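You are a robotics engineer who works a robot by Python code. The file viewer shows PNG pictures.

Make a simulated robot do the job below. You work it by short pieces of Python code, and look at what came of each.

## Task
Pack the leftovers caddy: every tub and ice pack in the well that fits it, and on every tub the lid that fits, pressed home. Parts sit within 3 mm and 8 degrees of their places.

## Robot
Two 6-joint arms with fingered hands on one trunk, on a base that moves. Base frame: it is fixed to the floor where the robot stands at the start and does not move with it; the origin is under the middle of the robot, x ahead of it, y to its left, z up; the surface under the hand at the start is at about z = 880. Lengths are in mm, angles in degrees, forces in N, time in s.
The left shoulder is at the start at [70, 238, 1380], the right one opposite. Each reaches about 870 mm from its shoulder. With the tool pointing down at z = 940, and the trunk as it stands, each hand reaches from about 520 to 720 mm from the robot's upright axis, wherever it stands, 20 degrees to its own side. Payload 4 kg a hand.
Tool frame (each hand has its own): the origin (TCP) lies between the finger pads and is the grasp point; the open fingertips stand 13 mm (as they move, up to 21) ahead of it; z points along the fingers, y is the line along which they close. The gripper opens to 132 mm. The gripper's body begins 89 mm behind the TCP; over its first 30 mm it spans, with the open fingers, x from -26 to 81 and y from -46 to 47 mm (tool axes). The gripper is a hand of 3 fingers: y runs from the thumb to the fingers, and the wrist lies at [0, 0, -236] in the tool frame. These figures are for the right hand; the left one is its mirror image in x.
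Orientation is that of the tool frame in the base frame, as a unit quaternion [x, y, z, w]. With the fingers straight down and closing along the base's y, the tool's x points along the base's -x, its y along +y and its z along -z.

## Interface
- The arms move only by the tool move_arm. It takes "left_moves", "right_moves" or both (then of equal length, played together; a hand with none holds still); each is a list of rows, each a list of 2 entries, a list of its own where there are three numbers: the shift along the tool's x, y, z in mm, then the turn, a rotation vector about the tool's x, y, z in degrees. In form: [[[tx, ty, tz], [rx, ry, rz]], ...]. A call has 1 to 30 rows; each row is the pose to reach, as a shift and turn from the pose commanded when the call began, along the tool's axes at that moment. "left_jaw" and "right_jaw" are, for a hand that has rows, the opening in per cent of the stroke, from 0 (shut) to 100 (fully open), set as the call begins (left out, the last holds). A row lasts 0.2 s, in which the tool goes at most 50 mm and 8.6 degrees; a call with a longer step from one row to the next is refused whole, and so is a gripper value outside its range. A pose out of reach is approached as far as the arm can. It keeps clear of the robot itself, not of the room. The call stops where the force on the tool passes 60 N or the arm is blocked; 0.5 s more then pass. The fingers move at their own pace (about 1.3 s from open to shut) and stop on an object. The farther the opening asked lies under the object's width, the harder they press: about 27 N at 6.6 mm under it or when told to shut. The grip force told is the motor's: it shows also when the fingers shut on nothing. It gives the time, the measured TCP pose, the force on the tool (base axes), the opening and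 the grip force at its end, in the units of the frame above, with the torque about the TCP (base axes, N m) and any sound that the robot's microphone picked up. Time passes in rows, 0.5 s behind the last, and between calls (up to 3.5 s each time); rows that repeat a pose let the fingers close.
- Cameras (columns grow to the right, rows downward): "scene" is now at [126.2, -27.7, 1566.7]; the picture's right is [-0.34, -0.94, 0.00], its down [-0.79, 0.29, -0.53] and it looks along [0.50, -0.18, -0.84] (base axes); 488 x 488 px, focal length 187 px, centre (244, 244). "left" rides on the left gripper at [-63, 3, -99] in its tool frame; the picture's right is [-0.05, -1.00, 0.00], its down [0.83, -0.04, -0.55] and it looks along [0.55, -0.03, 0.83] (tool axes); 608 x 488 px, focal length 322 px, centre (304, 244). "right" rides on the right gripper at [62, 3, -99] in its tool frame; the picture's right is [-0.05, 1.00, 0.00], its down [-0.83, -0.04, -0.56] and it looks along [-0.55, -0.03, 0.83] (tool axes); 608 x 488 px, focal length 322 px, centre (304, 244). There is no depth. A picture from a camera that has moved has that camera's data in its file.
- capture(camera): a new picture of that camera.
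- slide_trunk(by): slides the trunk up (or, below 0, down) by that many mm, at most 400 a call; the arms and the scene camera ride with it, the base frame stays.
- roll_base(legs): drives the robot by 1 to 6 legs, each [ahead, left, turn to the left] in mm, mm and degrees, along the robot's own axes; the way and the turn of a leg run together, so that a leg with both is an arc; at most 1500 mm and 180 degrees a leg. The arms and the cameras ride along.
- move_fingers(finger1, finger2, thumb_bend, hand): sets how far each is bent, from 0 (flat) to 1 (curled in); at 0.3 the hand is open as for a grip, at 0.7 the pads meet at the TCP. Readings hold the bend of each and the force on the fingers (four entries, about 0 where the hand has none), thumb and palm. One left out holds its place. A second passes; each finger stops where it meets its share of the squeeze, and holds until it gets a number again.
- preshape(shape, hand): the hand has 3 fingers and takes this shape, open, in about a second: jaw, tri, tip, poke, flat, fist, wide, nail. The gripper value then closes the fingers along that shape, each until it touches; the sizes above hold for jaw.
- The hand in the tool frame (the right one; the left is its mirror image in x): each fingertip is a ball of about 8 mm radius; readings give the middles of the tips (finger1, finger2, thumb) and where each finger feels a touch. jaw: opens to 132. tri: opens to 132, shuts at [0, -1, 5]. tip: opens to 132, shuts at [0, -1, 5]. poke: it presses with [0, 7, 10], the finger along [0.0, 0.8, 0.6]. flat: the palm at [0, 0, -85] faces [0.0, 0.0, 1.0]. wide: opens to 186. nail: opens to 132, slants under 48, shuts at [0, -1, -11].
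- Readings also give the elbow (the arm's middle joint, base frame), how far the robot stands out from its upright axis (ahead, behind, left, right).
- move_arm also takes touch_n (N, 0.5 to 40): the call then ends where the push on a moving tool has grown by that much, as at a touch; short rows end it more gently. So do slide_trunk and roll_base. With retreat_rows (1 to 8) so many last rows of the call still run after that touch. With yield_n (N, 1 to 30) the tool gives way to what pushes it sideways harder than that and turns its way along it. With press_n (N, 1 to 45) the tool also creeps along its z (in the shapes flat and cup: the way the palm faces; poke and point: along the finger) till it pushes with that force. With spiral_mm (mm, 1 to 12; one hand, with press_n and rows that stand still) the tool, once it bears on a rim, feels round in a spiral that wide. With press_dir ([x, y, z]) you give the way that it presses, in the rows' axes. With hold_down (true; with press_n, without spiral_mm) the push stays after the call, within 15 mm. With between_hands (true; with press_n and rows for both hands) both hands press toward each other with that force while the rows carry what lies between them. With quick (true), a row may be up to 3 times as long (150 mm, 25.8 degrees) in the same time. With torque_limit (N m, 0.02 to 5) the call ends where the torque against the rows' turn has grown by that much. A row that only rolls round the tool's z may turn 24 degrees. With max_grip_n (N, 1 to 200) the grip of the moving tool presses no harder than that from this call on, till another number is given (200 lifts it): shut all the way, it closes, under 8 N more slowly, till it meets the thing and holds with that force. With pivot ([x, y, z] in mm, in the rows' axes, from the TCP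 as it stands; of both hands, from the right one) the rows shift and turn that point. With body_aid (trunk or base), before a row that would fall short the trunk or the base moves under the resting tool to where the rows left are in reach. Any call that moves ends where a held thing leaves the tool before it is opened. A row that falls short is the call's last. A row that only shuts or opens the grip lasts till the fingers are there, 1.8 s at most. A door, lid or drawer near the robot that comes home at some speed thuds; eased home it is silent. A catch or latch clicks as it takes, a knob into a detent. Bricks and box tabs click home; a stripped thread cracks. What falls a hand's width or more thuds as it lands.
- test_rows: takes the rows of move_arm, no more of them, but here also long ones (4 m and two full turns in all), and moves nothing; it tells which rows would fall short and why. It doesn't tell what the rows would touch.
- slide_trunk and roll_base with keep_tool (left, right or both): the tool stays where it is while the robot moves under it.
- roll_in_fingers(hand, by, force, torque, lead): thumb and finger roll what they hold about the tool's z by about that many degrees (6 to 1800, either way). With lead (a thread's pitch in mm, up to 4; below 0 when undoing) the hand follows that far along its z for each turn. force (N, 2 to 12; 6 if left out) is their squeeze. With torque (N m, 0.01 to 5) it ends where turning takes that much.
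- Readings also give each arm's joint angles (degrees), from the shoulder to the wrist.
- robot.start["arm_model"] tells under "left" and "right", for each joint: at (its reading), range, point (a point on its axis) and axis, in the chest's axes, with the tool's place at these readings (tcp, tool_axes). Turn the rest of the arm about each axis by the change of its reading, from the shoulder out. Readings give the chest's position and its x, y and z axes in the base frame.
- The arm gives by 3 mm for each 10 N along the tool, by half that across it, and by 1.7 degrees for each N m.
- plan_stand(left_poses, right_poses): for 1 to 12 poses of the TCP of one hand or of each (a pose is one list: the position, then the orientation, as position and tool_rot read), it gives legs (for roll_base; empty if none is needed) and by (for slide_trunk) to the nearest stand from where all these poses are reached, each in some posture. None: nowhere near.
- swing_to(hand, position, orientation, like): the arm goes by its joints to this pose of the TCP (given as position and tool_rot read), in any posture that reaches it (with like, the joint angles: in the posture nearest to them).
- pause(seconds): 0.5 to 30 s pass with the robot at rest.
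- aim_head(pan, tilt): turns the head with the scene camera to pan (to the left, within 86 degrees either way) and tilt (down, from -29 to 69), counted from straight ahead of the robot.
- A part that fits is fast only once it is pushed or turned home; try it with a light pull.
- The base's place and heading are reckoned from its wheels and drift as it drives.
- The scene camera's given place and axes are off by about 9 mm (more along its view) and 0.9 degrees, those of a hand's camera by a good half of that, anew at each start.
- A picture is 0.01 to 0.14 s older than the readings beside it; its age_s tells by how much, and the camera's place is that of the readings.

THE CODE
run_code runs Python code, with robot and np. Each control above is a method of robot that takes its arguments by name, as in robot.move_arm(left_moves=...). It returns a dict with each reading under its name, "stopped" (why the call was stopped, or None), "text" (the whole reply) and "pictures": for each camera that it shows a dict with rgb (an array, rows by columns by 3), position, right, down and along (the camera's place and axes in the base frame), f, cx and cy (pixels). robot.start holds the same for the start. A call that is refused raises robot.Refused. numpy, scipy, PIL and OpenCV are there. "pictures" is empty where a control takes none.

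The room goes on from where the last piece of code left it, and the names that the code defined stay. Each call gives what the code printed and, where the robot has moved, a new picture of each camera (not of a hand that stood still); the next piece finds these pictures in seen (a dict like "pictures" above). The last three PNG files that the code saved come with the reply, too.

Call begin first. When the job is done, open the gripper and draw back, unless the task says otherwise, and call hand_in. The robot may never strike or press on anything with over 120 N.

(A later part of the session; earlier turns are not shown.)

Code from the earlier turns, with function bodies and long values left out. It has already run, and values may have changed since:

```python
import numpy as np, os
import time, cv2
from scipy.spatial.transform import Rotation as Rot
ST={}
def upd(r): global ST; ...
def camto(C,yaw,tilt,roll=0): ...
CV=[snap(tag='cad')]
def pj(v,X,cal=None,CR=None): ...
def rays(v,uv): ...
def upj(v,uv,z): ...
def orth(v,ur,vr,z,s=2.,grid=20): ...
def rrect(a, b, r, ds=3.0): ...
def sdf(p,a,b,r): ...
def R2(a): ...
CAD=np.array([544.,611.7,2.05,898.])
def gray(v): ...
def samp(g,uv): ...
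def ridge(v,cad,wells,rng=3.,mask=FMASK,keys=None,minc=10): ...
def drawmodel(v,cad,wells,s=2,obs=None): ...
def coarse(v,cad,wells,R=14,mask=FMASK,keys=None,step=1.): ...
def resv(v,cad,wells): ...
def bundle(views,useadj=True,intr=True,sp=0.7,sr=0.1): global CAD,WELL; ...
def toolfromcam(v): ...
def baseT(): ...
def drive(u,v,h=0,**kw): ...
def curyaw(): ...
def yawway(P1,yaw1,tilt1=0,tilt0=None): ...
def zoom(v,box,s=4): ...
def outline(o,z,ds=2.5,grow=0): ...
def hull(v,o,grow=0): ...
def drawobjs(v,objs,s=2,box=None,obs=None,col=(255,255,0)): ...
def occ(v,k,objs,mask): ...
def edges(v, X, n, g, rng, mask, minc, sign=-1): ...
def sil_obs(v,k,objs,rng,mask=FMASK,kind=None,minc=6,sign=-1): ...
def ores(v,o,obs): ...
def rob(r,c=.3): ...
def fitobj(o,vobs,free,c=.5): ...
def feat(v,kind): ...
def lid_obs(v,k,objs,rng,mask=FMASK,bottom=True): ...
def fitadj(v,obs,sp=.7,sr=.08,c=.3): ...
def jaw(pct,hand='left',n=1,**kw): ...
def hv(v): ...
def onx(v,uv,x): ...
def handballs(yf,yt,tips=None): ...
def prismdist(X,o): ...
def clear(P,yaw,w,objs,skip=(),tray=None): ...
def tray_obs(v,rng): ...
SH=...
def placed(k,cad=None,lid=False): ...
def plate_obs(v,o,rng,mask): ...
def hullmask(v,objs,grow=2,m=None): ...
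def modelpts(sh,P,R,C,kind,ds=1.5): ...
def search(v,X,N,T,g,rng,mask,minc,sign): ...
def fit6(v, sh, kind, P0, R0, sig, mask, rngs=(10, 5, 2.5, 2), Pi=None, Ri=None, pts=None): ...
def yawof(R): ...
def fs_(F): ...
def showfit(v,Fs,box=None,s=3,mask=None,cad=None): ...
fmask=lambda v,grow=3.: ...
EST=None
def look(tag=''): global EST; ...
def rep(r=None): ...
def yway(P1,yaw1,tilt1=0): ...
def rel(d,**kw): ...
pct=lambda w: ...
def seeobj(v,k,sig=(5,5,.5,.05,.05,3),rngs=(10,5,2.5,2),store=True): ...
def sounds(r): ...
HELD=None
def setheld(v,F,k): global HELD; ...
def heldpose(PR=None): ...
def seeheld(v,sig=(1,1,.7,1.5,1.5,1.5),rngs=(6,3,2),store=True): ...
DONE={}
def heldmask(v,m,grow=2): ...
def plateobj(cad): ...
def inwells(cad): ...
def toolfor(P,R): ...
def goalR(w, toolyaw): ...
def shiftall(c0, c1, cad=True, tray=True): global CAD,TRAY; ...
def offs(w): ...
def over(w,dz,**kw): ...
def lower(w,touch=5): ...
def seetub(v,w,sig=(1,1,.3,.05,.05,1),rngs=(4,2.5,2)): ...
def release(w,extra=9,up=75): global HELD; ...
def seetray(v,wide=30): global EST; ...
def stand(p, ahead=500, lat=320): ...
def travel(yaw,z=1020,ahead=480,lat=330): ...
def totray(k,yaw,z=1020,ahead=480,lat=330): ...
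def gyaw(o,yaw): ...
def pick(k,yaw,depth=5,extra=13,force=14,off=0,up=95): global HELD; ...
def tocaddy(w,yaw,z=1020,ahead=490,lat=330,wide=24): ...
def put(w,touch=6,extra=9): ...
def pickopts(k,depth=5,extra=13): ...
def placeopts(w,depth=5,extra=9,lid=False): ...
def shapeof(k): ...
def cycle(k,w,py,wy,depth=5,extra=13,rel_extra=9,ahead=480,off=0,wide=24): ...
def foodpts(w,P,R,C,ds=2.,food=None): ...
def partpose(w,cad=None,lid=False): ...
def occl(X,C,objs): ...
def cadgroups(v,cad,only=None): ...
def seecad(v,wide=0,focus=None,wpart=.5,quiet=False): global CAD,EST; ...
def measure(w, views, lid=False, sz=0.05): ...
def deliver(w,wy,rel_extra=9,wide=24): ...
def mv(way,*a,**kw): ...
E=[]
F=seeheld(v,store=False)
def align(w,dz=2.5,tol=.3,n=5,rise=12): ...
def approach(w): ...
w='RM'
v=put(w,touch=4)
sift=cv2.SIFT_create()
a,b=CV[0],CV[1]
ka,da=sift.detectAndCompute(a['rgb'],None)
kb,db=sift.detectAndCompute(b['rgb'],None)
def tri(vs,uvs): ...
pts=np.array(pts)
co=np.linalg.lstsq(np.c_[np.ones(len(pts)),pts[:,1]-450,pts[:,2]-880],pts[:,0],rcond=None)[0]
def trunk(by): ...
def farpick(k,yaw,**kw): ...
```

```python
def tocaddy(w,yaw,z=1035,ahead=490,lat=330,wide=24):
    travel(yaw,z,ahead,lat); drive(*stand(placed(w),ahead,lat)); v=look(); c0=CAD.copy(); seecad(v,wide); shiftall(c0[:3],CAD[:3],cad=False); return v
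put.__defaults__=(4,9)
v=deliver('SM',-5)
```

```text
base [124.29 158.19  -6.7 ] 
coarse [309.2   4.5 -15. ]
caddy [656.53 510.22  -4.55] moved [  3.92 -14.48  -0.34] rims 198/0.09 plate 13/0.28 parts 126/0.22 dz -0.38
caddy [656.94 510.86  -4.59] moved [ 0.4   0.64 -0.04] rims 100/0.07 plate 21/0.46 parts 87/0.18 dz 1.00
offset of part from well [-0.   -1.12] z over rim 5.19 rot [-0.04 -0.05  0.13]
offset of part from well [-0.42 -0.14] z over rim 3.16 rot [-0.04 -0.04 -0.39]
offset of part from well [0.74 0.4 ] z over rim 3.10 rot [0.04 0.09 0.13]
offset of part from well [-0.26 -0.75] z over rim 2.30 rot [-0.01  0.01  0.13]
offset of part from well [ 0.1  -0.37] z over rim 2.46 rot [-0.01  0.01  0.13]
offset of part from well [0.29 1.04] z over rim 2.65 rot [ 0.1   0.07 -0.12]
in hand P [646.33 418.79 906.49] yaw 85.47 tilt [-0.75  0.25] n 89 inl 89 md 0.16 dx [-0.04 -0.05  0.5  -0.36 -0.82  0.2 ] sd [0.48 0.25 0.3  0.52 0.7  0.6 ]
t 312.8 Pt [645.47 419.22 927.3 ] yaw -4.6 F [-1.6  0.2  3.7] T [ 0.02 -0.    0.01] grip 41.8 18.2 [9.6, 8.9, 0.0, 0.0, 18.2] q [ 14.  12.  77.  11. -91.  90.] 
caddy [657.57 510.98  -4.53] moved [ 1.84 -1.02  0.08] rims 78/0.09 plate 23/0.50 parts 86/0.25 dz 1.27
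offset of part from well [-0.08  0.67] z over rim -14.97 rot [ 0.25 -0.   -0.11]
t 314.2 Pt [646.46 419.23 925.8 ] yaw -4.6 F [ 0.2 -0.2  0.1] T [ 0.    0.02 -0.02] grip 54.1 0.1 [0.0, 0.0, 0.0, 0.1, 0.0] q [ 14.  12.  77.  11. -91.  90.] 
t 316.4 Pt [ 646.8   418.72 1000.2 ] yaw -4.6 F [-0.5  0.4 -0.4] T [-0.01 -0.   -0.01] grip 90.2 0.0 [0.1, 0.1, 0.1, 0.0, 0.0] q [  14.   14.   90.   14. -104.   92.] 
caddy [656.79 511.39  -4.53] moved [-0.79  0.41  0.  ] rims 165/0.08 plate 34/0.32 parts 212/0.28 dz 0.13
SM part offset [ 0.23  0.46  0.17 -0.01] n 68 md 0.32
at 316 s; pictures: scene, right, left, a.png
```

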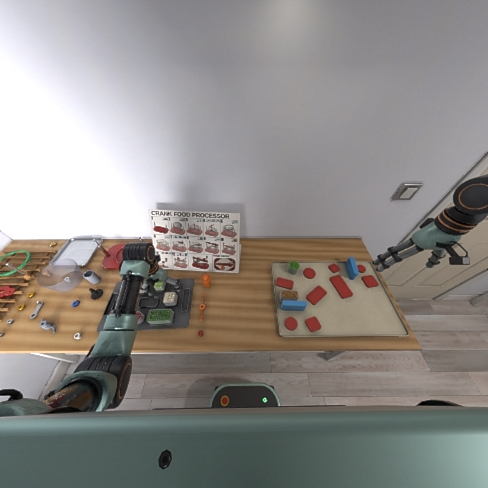

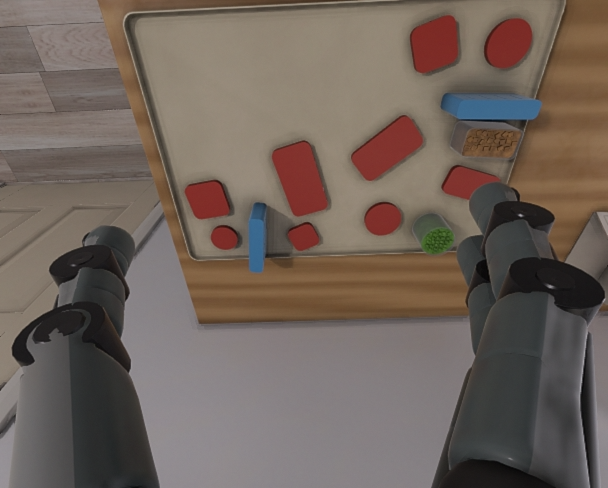

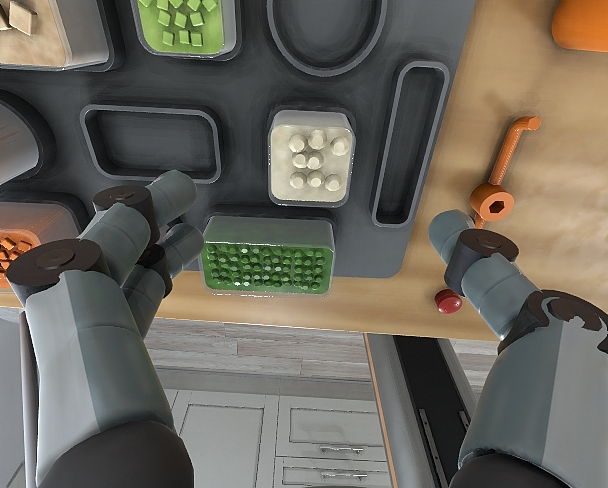

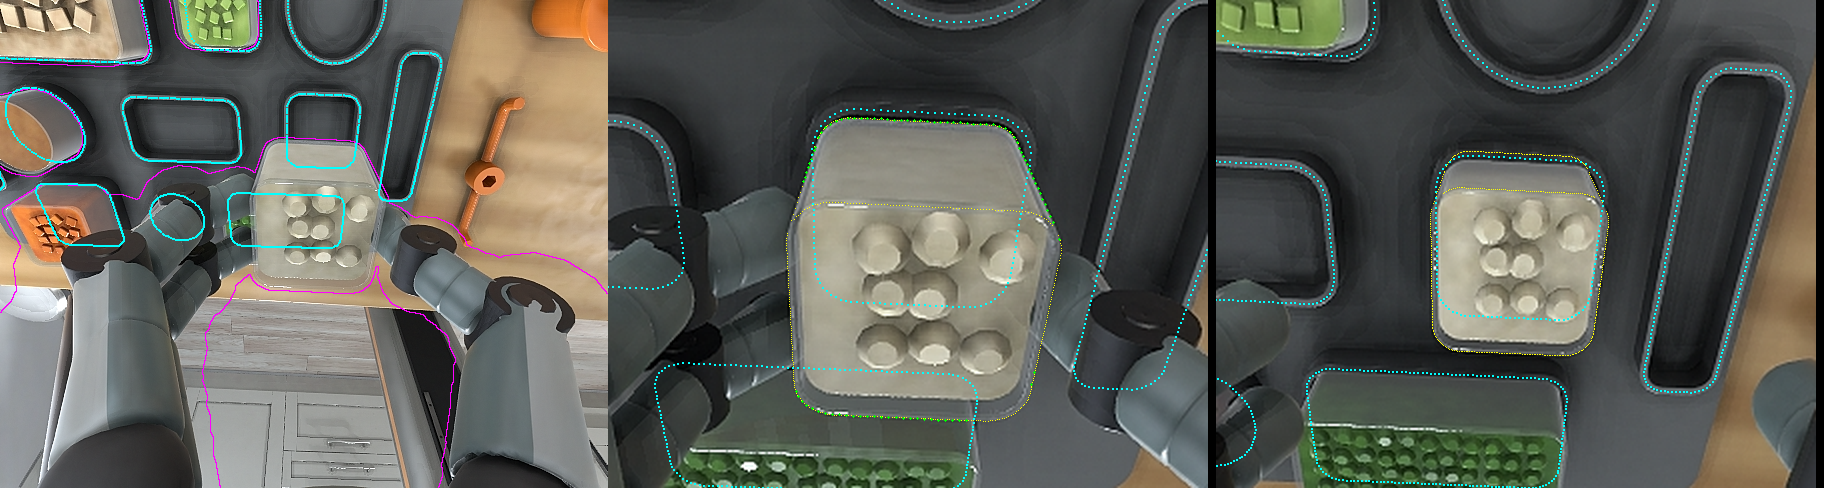

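```python
def align(w,dz=2.5,tol=.5,n=6,rise=10,overf=None):
    for i in range(n):
        Pt,Rt=toolfor(np.r_[placed(w)[:2],CAD[3]+dz],goalR(w,curyaw())); P0,R0=EST
        if i>0:
            g=max(.35,1/(i+.7)); Pt=P0+(Pt-P0)*g; Rt=R0@Rot.from_rotvec(Rot.from_matrix(R0.T@Rt).as_rotvec()*g).as_matrix()
        mv([(Pt+[0,0,rise],Rt),(Pt+[0,0,rise],Rt),(Pt,Rt)],step=6,hold=2,show=False); v=look(); seecad(v,quiet=True); d,e=offs(w)
        L=max(HELD['sh'][:2])/2 if HELD['sh'][2]<50 else 0
        if np.abs(d).max()+np.radians(abs(e[2]))*L*.6<tol and np.abs(e[:2]).max()<.5: break
    return v
def approach(w):
    over(w,50,show=False); over(w,20,show=False); over(w,5,hold=2,step=8,show=False)
    v=look(); seecad(v); offs(w); return align(w)
print([o for o in placeopts('CL') if o[2]>4])
F2,F3=farpick('tCL',-60,force=18)
if np.abs(F3['x'][:3]).max()>1.2 or np.abs(F3['x'][3:]).max()>1.8: raise RuntimeError('slip?')
best=max([o for o in placeopts('CL') if -130<o[0]<0],key=lambda o:o[2]); print(best)
v=deliver('CL',best[0])
```

```text
[(-225, 54, 8.5, 'SM'), (-210, 54, 4.3, 'SS'), (-150, 54, 7.8, 'SS'), (-135, 54, 11.4, 'SM'), (-120, 54, 4.6, 'SM'), (-60, 54, 10.5, 'SM')]
base [ 136.   -415.62   -7.  ] 
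coarse [281.  -2.   8.]
tray moved [-1.58  7.07 -0.11] n 287 md 0.31
tray moved [ 0.71  1.03 -0.01] n 269 md 0.35
tCL P [ 736.5  -175.96  884.11] yaw -6.48 tilt [-0.  0.] n 146 inl 141 md 0.19 dx [ 0.03 -0.48  0.11 -0.   -0.    0.  ]
clearance (22.4, 'rim') opening 66.8
tCL P [ 737.12 -174.93  884.57] yaw -6.48 tilt [-0.01  0.01] n 137 inl 135 md 0.29 dx [ 0.62  1.03  0.57 -0.01 -0.01  0.  ]
t 330.5 Pt [ 733.77 -175.07  927.3 ] yaw -60.0 F [-0.9 -0.1  0.3] T [0.01 0.02 0.01] grip 46.6 17.8 [8.5, 8.3, 0.0, 0.0, 17.2] q [ 29.   9.  65.   8. -94.  33.] 
[[-10.3, 26.1, 5.3], [10.1, 25.1, 5.5], [-0.4, -25.8, 4.5]]
tCL P [ 735.79 -175.52  884.77] yaw -6.48 tilt [-0.    0.05] n 99 inl 98 md 0.28 dx [-1.33 -0.54  0.77 -0.05 -0.    0.  ]
  held: p [-0.47  0.26 43.84] tilt [ 0.06 -0.02] yaw 53.41
t 332.4 Pt [ 734.6  -174.25 1008.6 ] yaw -60.0 F [-0.3 -0.7 -0.6] T [0.01 0.02 0.  ] grip 46.6 18.2 [8.7, 8.6, 0.0, 0.1, 17.0] q [  31.   10.   76.    9. -107.   35.] 
[-0.2, 0.39, -0.45]
in hand P [ 736.39 -174.69  962.76] yaw -6.55 tilt [0.25 0.5 ] n 101 inl 100 md 0.16 dx [ 0.01  0.44 -0.25 -0.48  0.23  0.  ] sd [0.46 0.43 0.36 0.57 0.63 0.01]
[-932.0, 8.0]
(-60, 54, 10.6, 'SM')
base [192.54 154.56  -7.3 ] 
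coarse [361.7   9.  -12. ]
caddy [665.98 507.16  -5.16] moved [  8.6  -12.23  -0.5 ] rims 132/0.08 plate 102/0.18 parts 250/0.23 dz 0.32
caddy [666.47 507.45  -5.23] moved [ 0.49  0.29 -0.07] rims 156/0.11 plate 71/0.10 parts 263/0.39 dz 0.09
offset of part from well [-0.18 -2.42] z over rim 6.21 rot [-0.05  0.16  0.02]
offset of part from well [-1.58 -0.69] z over rim 3.13 rot [-0.03  0.01  0.04]
offset of part from well [0.51 0.39] z over rim 2.49 rot [ 0.44 -0.09 -0.12]
offset of part from well [-0.45 -0.23] z over rim 1.94 rot [0.04 0.15 0.03]
in hand P [727.77 403.33 905.33] yaw -7.03 tilt [0.15 0.26] n 98 inl 97 md 0.12 dx [ 0.17  0.14  0.05 -0.29 -0.    0.  ] sd [0.48 0.39 0.36 0.52 0.63 0.01]
t 349.1 Pt [725.05 404.71 932.5 ] yaw -60.5 F [-0.1 -0.2  0.8] T [ 0.01 -0.    0.01] grip 46.2 17.7 [8.7, 8.6, 0.0, 0.0, 17.3] q [ 15.  11.  76.  11. -92.  34.] 
caddy [665.56 507.22  -5.19] moved [-0.97 -0.91  0.05] rims 149/0.10 plate 57/0.07 parts 178/0.72 dz 0.94
offset of part from well [-0.05  0.35] z over rim -14.55 rot [0.07 0.09 0.05]
t 350.4 Pt [724.89 402.66 931.4 ] yaw -60.5 F [ 0.9 -0.  -0.1] T [0.05 0.03 0.  ] grip 59.2 0.0 [0.0, 0.1, 0.0, 0.0, 0.0] q [ 15.  11.  76.  10. -92.  34.] 
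t 352.8 Pt [ 725.6   404.96 1008.  ] yaw -60.4 F [ 0.1 -0.2 -0.6] T [-0.   -0.01 -0.01] grip 89.1 0.1 [0.0, 0.0, 0.1, 0.0, 0.0] q [  16.   13.   89.   13. -104.   37.] 
caddy [665.45 507.27  -5.1 ] moved [-0.1   0.05  0.09] rims 163/0.11 plate 100/0.17 parts 467/0.33 dz -0.38
CL part offset [ 0.37 -0.2  -0.   -0.01] n 68 md 0.12
at 353 s; pictures: scene, right, left, a.png
```

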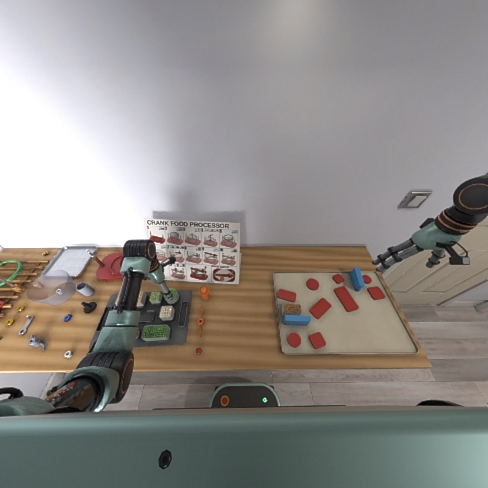

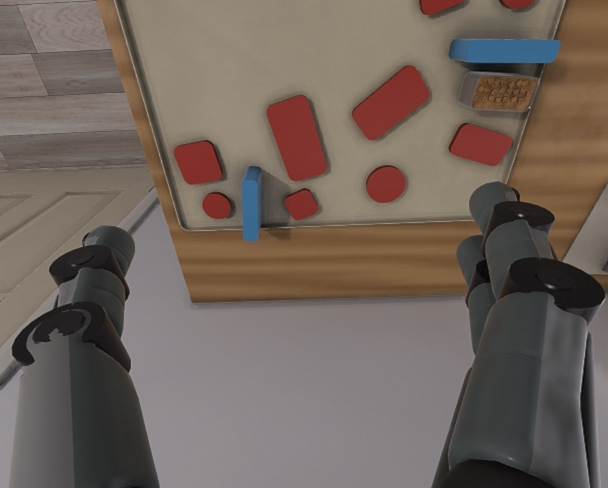

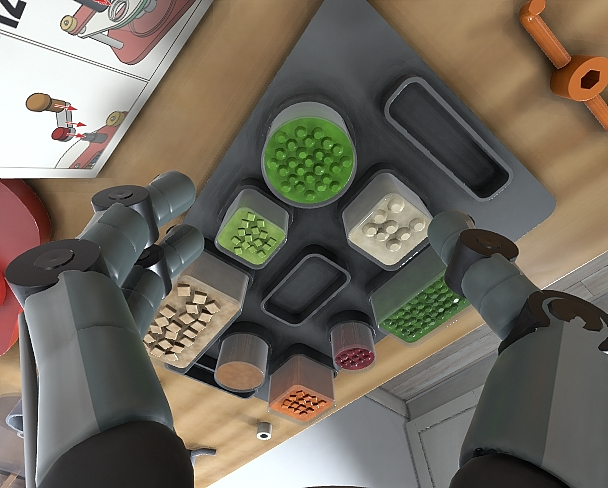

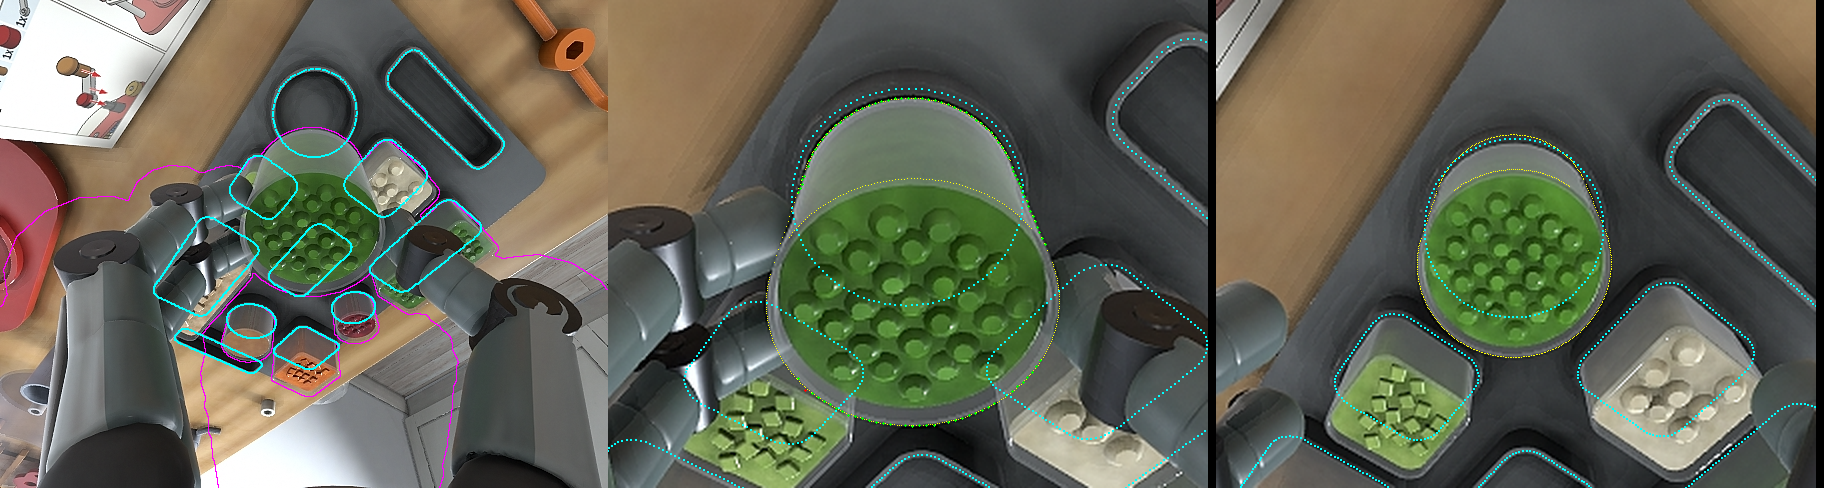

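```python
def c2t(u,v): return CAD[:2]+R2(CAD[2])@np.array([u,v],float)
def survey(plan):
    vs=[]
    for (u,v_,z,yaw,tilt) in plan:
        P,R=camto(np.r_[c2t(u,v_),z],yaw+CAD[2],tilt); mv(yway(P,yaw+CAD[2],tilt),hold=2,show=False); v=look(); seecad(v,3); v['m0']=fmask(v); vs.append(v)
    return vs
rel([0,0,25],show=False); mv(yway(EST[0],CAD[2]),show=False)
SV=survey([(10,-60,1170,0,33),(10,70,1170,0,33),(0,0,1210,0,33)])
for it in range(2):
    for w in DONE: measure(w,SV) if it else (lambda:None)()
    for v in SV: seecad(v,quiet=True)
for v in SV: seecad(v)
for w in DONE: measure(w,SV)
showfit(SV[2],[dict(P=partpose(w)[0],R=partpose(w)[1],sh=SH[w]) for w in DONE],(110,100,490,390),3).save('a.png')
```

```text
coarse [589.3   0.    0. ]
caddy [664.79 507.56  -5.15] moved [-0.55  0.23 -0.04] rims 118/0.11 plate 109/0.19 parts 414/0.18 dz 0.07
Traceback (most recent call last):
  File "code49", line 9, in <module>
    SV=survey([(10,-60,1170,0,33),(10,70,1170,0,33),(0,0,1210,0,33)])
  File "code49", line 6, in survey
    P,R=camto(np.r_[c2t(u,v_),z],yaw+CAD[2],tilt); mv(yway(P,yaw+CAD[2],tilt),hold=2,show=False); v=look(); seecad(v,3); v['m0']=fmask(v); vs.append(v)
                                                   ~~^^^^^^^^^^^^^^^^^^^^^^^^^^^^^^^^^^^^^^^^^^^
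  File "code43", line 7, in mv
    return _mv(way,*a,**kw)
  File "code26", line 15, in mv
    if not ok: raise RuntimeError('unreachable %s'%(info,))
               ^^^^^^^^^^^^^^^^^^^^^^^^^^^^^^^^^^^^^^^^^^^^
RuntimeError: unreachable ('none', 3, array([ 858.19,  238.92, 1052.66]))
at 357 s; pictures: scene, left
```

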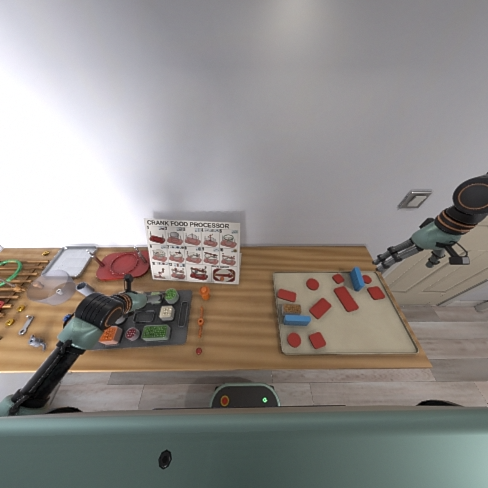

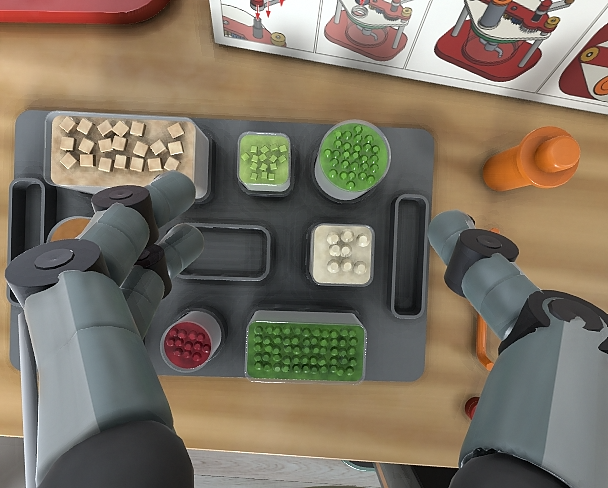

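```python
drive(*stand(CAD[:2],500,290)); v=look(); c0=CAD.copy(); seecad(v,8); shiftall(c0[:3],CAD[:3],cad=False)
SV=survey([(10,-60,1170,0,33),(10,75,1170,0,33),(0,0,1210,0,33)])
for w in DONE: measure(w,SV)
for v in SV: seecad(v)
for w in DONE: measure(w,SV)
showfit(SV[2],[dict(P=partpose(w)[0],R=partpose(w)[1],sh=SH[w]) for w in DONE],(110,100,490,390),3).save('a.png')
```

```text
base [132.44 279.93  -7.1 ] 
coarse [701.9  -0.5   2.5]
caddy [663.52 510.63  -5.29] moved [-1.26  3.08 -0.14] rims 144/0.20 plate 98/0.41 parts 529/0.29 dz -0.07
coarse [583.5   1.5   0. ]
caddy [665.34 510.59  -5.18] moved [ 1.82 -0.05  0.11] rims 120/0.10 plate 110/0.24 parts 415/0.19 dz 0.21
coarse [656.4  -1.5   0. ]
caddy [664.74 510.71  -5.15] moved [-0.6   0.12  0.03] rims 98/0.19 plate 96/0.43 parts 505/0.22 dz 0.07
coarse [624.   -1.5   0. ]
caddy [664.16 509.95  -5.17] moved [-0.58 -0.76 -0.02] rims 87/0.19 plate 109/0.29 parts 476/0.23 dz 0.35
SS part offset [-0.3  -0.19  0.39 -0.  ] n 180 md 0.15
RL part offset [ 0.18 -0.11  0.05 -0.02] n 310 md 0.31
CM part offset [ 0.42 -0.25 -0.   -0.  ] n 69 md 0.12
CS part offset [-0.19 -0.8   0.    0.01] n 133 md 0.16
SL part offset [ 0.46 -0.02  0.04 -0.01] n 116 md 0.12
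RM part offset [ 0.27 -0.25 -0.33 -0.  ] n 252 md 0.13
SM part offset [ 0.52  0.37  0.28 -0.01] n 133 md 0.29
CL part offset [ 0.78 -0.65 -0.   -0.01] n 204 md 0.21
caddy [665.2  510.77  -5.16] moved [1.04 0.82 0.01] rims 119/0.09 plate 109/0.20 parts 414/0.13 dz 0.19
caddy [664.88 510.55  -5.13] moved [-0.32 -0.21  0.03] rims 98/0.10 plate 97/0.35 parts 505/0.15 dz 0.13
caddy [664.07 509.98  -5.14] moved [-0.81 -0.57 -0.01] rims 87/0.20 plate 109/0.27 parts 475/0.14 dz 0.42
SS part offset [-0.24 -0.27  0.39 -0.01] n 180 md 0.16
RL part offset [ 0.29 -0.16  0.02 -0.04] n 310 md 0.30
CM part offset [ 0.49 -0.23 -0.   -0.  ] n 69 md 0.11
CS part offset [-0.13 -0.79  0.    0.01] n 133 md 0.14
SL part offset [ 0.54  0.02  0.04 -0.02] n 116 md 0.12
RM part offset [ 0.31 -0.26 -0.32 -0.  ] n 252 md 0.13
SM part offset [ 0.56  0.3   0.25 -0.01] n 133 md 0.30
CL part offset [ 0.83 -0.75 -0.   -0.01] n 204 md 0.22
at 364 s; pictures: scene, right, left, a.png
```

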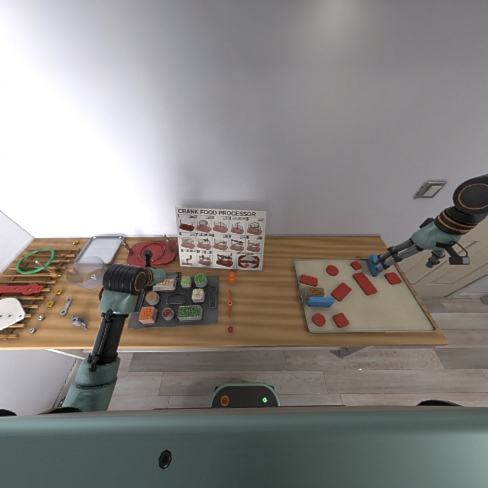

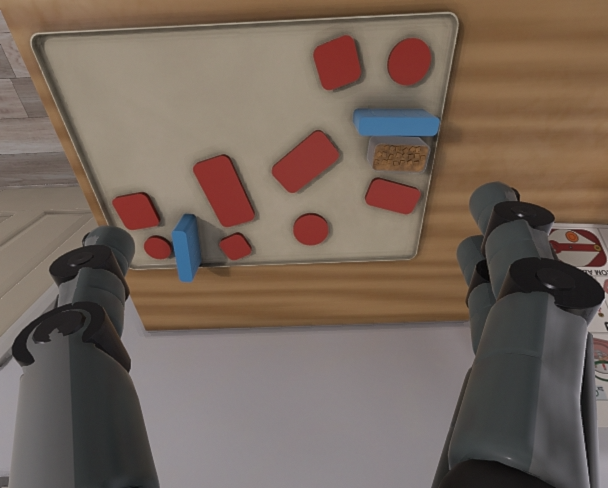

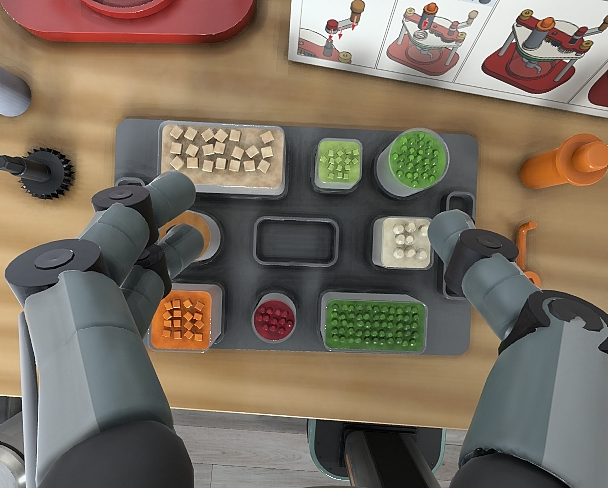

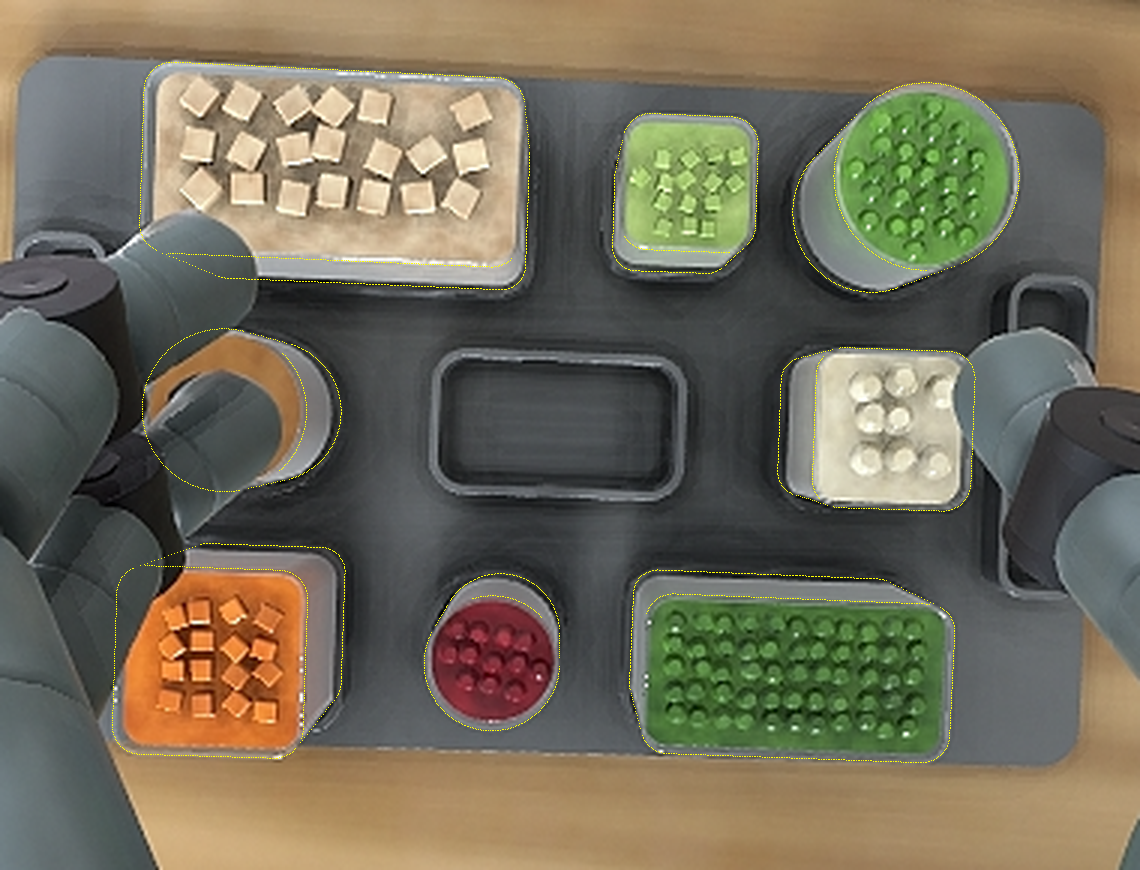

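```python
print(pickopts('tRS'),placeopts('RS'))
v=totray('tRS',-13); F2,F3=pick('tRS',-13,force=18)
```

```text
[(-193, 76, 6.5, 'i2'), (-103, 40, -16.7, 'i2'), (-13, 76, 14.3, 'rim'), (77, 40, -20.3, 'i2')] [(-185, 76, 10.8, 'SM'), (-95, 40, -8.4, 'RL'), (-5, 76, 9.9, 'CM')]
base [  71.67 -381.53   -7.8 ] 
coarse [253.4   4.    8. ]
tray moved [3.11 7.15 0.02] n 257 md 0.36
tRS P [ 597.81 -110.34  883.26] yaw -13.44 tilt [-0.  0.] n 139 inl 139 md 0.21 dx [-0.51  0.5  -0.74 -0.   -0.    0.01]
clearance (14.3, 'rim') opening 90.4
tRS P [ 596.44 -109.81  883.53] yaw -13.43 tilt [-0.01  0.  ] n 136 inl 136 md 0.26 dx [-1.38  0.53 -0.47 -0.   -0.01  0.01]
t 374.2 Pt [ 597.35 -109.88  921.  ] yaw -13.4 F [-0.9  0.  -0.3] T [-0.    0.01  0.  ] grip 69.6 18.6 [8.4, 8.5, 0.0, 0.0, 17.2] q [ 12.  14.  77.  14. -90.  81.] 
[[-10.7, 36.2, 4.9], [11.5, 35.6, 4.9], [0.1, -40.0, 4.0]]
tRS P [ 595.5  -112.49  883.57] yaw -13.92 tilt [-0.02  0.02] n 103 inl 103 md 0.22 dx [-0.96 -2.67 -0.43 -0.02 -0.02 -0.49]
  held: p [ 0.23 -3.11 37.04] tilt [0.07 0.35] yaw -0.48
t 376.5 Pt [ 595.81 -110.36 1018.3 ] yaw -13.4 F [ 0.5 -0.1 -0.9] T [-0.   -0.02  0.01] grip 69.6 18.2 [8.6, 8.7, 0.1, 0.0, 17.1] q [  13.   18.   93.   18. -106.   85.] 
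[0.12, 0.56, -0.55]
in hand P [ 596.01 -114.42  980.9 ] yaw -13.65 tilt [0.01 0.24] n 123 inl 123 md 0.13 dx [-0.18  0.1  -0.25 -0.24 -0.03  0.2 ] sd [0.41 0.34 0.28 0.54 0.61 0.37]
at 377 s; pictures: scene, right, left, a.png
```

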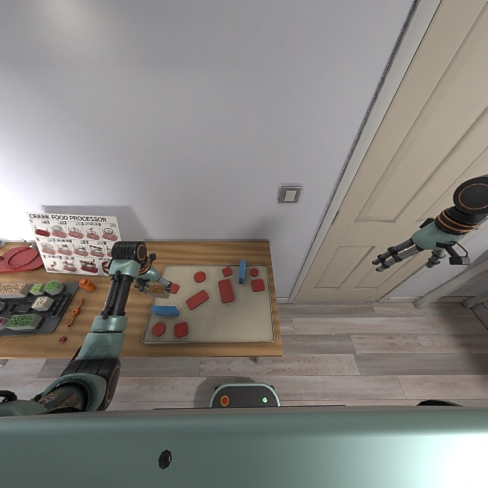

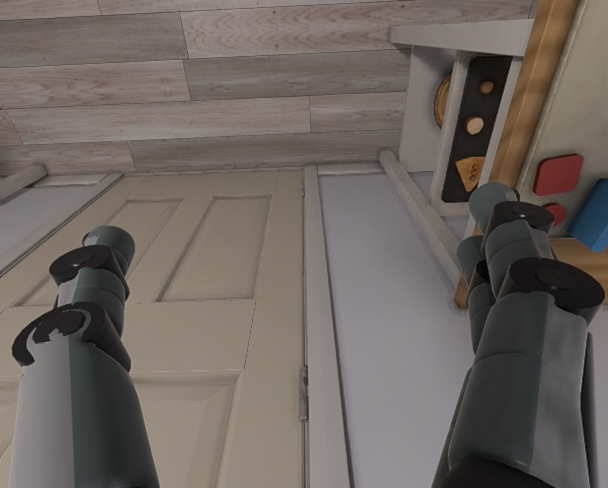

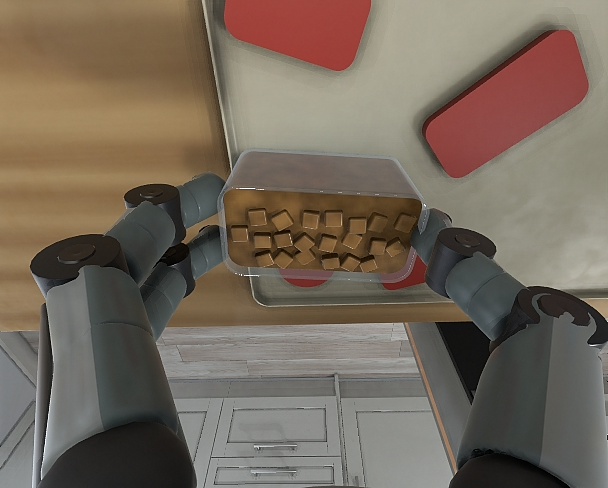

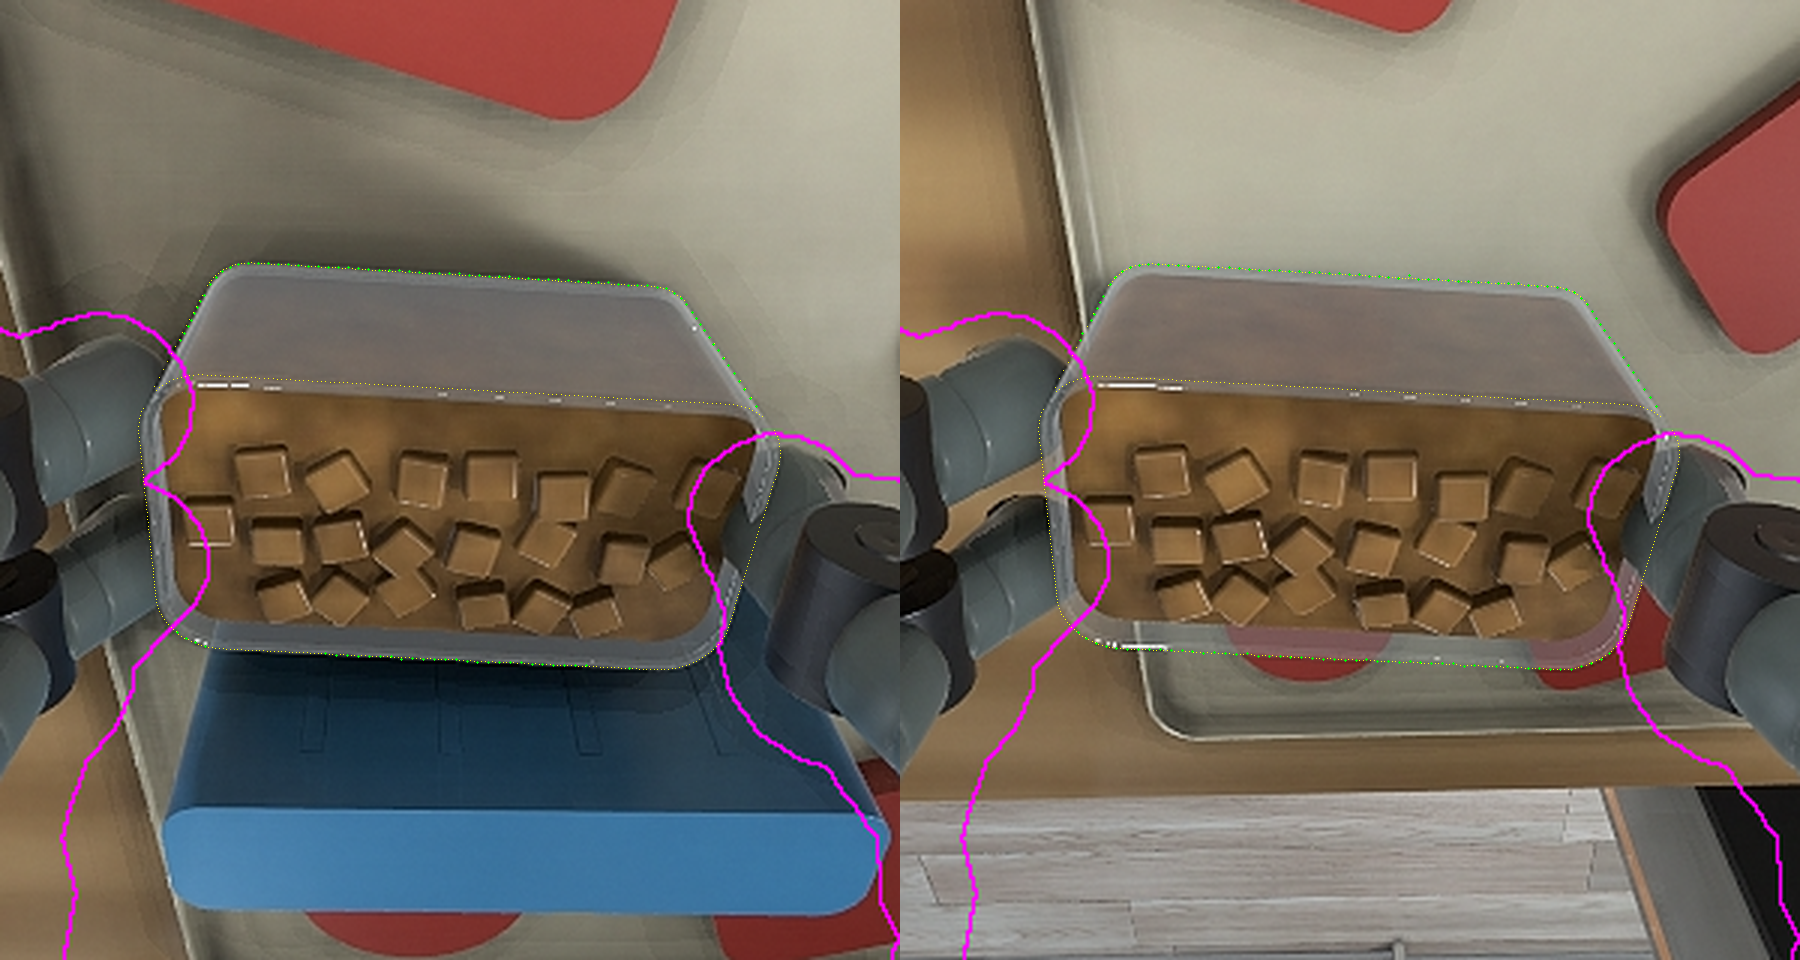

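```python
def heldwidth():
    a,b,r,h=HELD['sh']; p,_=rrect(a,b,r,1); y=(np.c_[p,0*p[:,0]+h]@HELD['r'].T+HELD['p'])[:,1]; return 2*max(y.max(),-y.min())
def release(w,extra=6,up=80):
    global HELD
    wd=heldwidth()+extra; oth={j:placed(j,None,s=='lid') for j,s in DONE.items() if j!=w}
    print('open to %.1f'%wd,'clear',clear(EST[0],curyaw(),wd,oth))
    jaw(pct(wd),n=2); rep()
    DONE[w]='lid' if HELD['kind']=='l' else 'tub'; HELD=None
    rel([0,0,30],step=6,show=False); rel([0,0,up-30],hold=2,jaw=80)
    v=look(); seecad(v); return v
v=deliver('RS',-5,rel_extra=6)
```

```text
base [133.23 268.31  -8.1 ] 
coarse [314.4   0.   -7.5]
caddy [666.62 509.7   -5.83] moved [-0.32 -7.46 -0.71] rims 109/0.10 plate 14/0.19 parts 249/0.22 dz -0.19
caddy [668.34 509.3   -5.89] moved [ 1.71 -0.4  -0.06] rims 0/9.00 plate 10/0.18 parts 224/0.26 dz -0.71
offset of part from well [-0.41  1.24] z over rim 4.74 rot [-0.01 -0.18  0.2 ]
offset of part from well [-0.03  0.01] z over rim 2.73 rot [ 0.15  0.38 -0.32]
in hand P [663.77 514.44 905.95] yaw -6.17 tilt [-0.52 -0.03] n 106 inl 106 md 0.19 dx [-0.34 -0.09 -0.13 -0.12 -0.91 -0.01] sd [0.4  0.37 0.3  0.61 0.61 0.4 ]
t 387.5 Pt [663.76 519.43 926.8 ] yaw -5.6 F [ 0.2 -0.2  2.1] T [-0.02  0.01  0.01] grip 70.0 17.8 [8.8, 8.9, 0.1, 0.0, 17.5] q [ 14.  11.  76.  11. -91.  90.] 
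caddy [667.83 509.74  -5.92] moved [ 0.11  0.47 -0.09] rims 0/9.00 plate 6/0.99 parts 176/0.19 dz -0.72
offset of part from well [-0.24  0.3 ] z over rim -15.20 rot [ 0.03  0.23 -0.28]
open to 88.3 clear (6.5, 'CM')
t 389.6 Pt [663.58 518.13 923.7 ] yaw -5.6 F [ 0.3 -0.3  0.6] T [0.   0.   0.02] grip 89.0 0.1 [0.1, 0.0, 0.0, 0.0, 0.0] q [ 14.  11.  76.  10. -91.  90.] 
t 391.8 Pt [ 664.16  519.28 1004.2 ] yaw -5.6 F [0.5 0.6 0.1] T [0.   0.01 0.  ] grip 104.6 0.0 [0.1, 0.1, 0.0, 0.1, 0.1] q [  14.   14.   90.   13. -105.   92.] 
caddy [668.41 509.19  -5.79] moved [ 0.58 -0.55  0.13] rims 40/0.19 plate 12/0.72 parts 464/0.20 dz 0.36
RS part offset [ 0.17  0.47 -0.04 -0.01] n 88 md 0.28
at 392 s; pictures: scene, right, left, a.png
```

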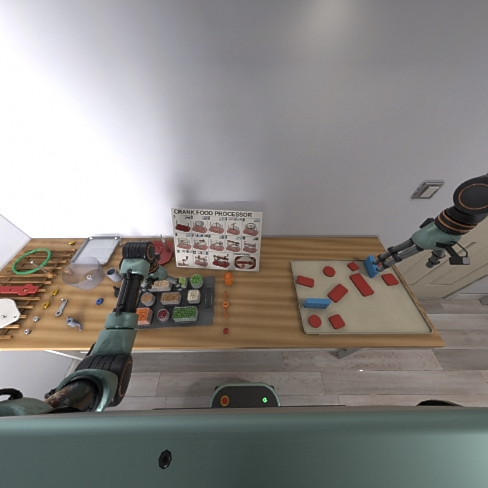

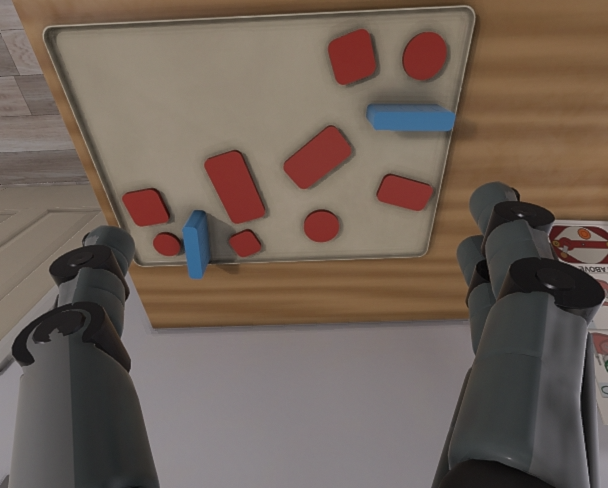

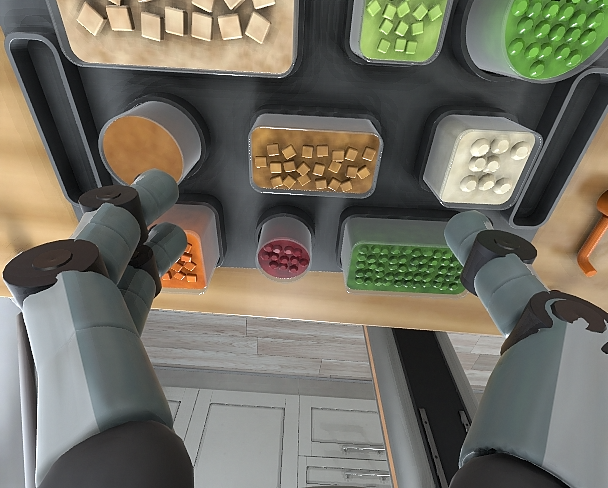

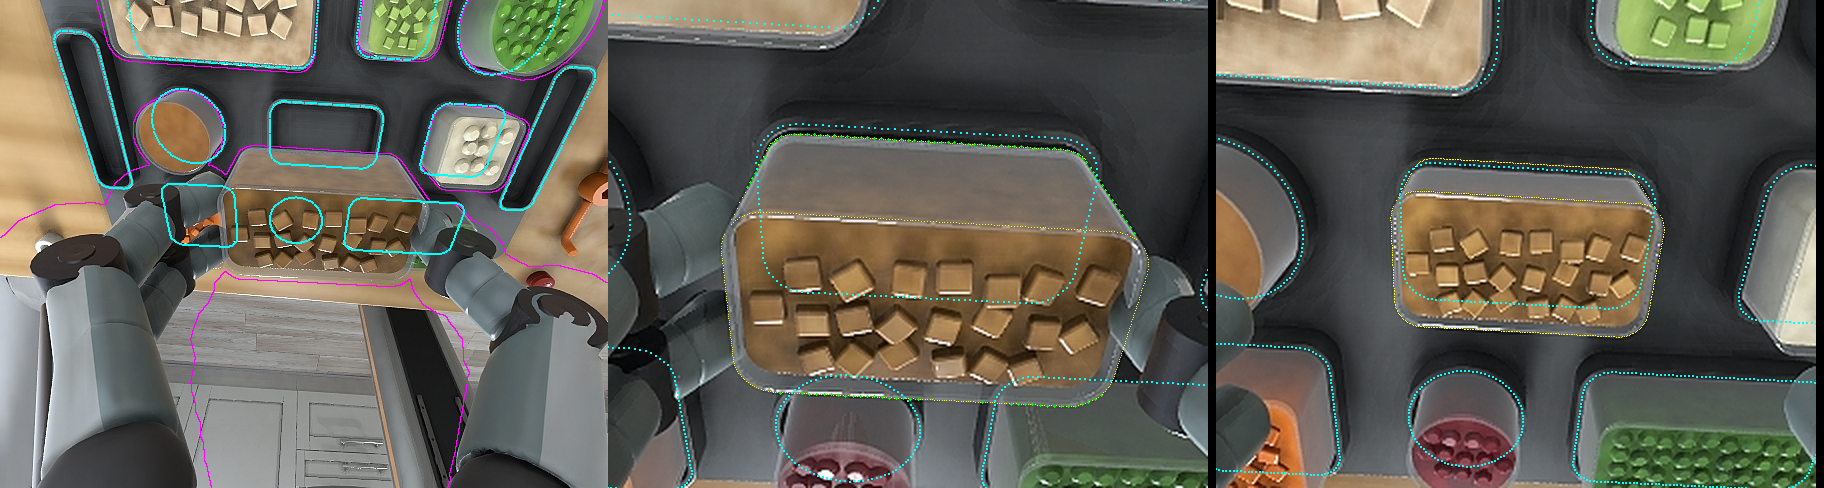

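```python
D0=dict(DONE)
for w in SH: DONE[w]='lid' if w[0]!='I' else 'tub'
for w in SH:
    if w[0]!='I': print(w,[o for o in placeopts(w,-4.3,7,True) if o[2]>2 and (w[0]!='C' or o[0]%30==0)])
DONE=D0
print(pickopts('i2'),placeopts('IL'),placeopts('IR'))
v=totray('i2',-101); F2,F3=pick('i2',-101,depth=6,force=20,up=100)
```

```text
SS [(-96, 45, 8.4, 'RS')]
SM [(-6, 52, 2.3, 'IR')]
SL [(-186, 59, 10.6, 'CS'), (-6, 59, 8.6, 'IL')]
CS [(-240, 45, 3.7, 'RM'), (-120, 45, 2.3, 'RS'), (-90, 45, 2.8, 'RS'), (-60, 45, 3.9, 'RS'), (60, 45, 8.8, 'RS')]
CM [(-210, 52, 7.8, 'IL'), (-180, 52, 4.5, 'IL')]
CL [(-210, 59, 2.6, 'IR'), (-150, 59, 7.4, 'SS'), (-120, 59, 2.2, 'SM'), (-60, 59, 9.2, 'SM')]
RS [(-186, 81, 10.7, 'CM'), (-6, 81, 10.6, 'CM')]
RM [(-6, 97, 2.9, 'CS')]
RL [(-186, 113, 6.3, 'SS'), (-96, 59, 8.6, 'CM'), (-6, 113, 6.3, 'SS')]
[(-192, 100, 29.3, 'rim'), (-102, 21, 34.4, 'lCM'), (-12, 100, 29.3, 'rim'), (78, 21, 33.5, 'lCM')] [(-186, 21, 6.5, 'CM'), (-96, 99, 19.2, 'RL'), (-6, 21, 7.9, 'CM')] [(-186, 21, 5.9, 'SM'), (-96, 99, 11.7, 'CL'), (-6, 21, 3.8, 'SM')]
base [  27.13 -378.31   -8.7 ] 
coarse [183.1   6.   12. ]
tray moved [ 5.41 10.9   0.03] n 182 md 0.55
i2 P [ 546.76 -109.92  884.79] yaw -11.81 tilt [ 0. -0.] n 188 inl 179 md 0.42 dx [-1.57  0.85  0.79  0.    0.    0.11]
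clearance (30.2, 'lCM') opening 48.4
i2 P [ 546.53 -110.17  884.83] yaw -11.77 tilt [ 0. -0.] n 192 inl 173 md 0.47 dx [-0.23 -0.26  0.83  0.    0.    0.04]
t 403.9 Pt [ 547.28 -109.73  932.7 ] yaw -101.9 F [-0.2 -0.1  0.2] T [-0.03 -0.    0.  ] grip 18.2 19.6 [8.9, 8.9, 0.1, 0.1, 17.5] q [ 11.  15.  81.  15. -92.  -6.] 
[[-12.2, 11.6, 5.2], [10.9, 11.0, 5.0], [0.5, -10.9, 4.1]]
i2 P [ 545.94 -109.61  884.71] yaw -12.06 tilt [ 0.07 -0.07] n 139 inl 122 md 0.45 dx [-0.52  0.5   0.71  0.07  0.07 -0.29]
  held: p [-0.38 -0.36 48.1 ] tilt [-0.25 -0.31] yaw 90.00
t 406.0 Pt [ 546.84 -108.28 1033.6 ] yaw -101.9 F [-0.2 -0.3 -1.3] T [ 0.03 -0.03  0.  ] grip 18.3 20.6 [8.7, 8.8, 0.1, 0.1, 17.6] q [  12.   20.   96.   20. -109.   -1.] 
[-0.18, 0.14, -0.44]
in hand P [ 545.66 -110.08  985.51] yaw -11.93 tilt [0.95 0.09] n 148 inl 144 md 0.24 dx [ 0.21  0.29  0.02 -0.13  0.92  0.17] sd [0.09 0.26 0.28 0.36 0.24 0.12]
at 406 s; pictures: scene, right, left, a.png
```

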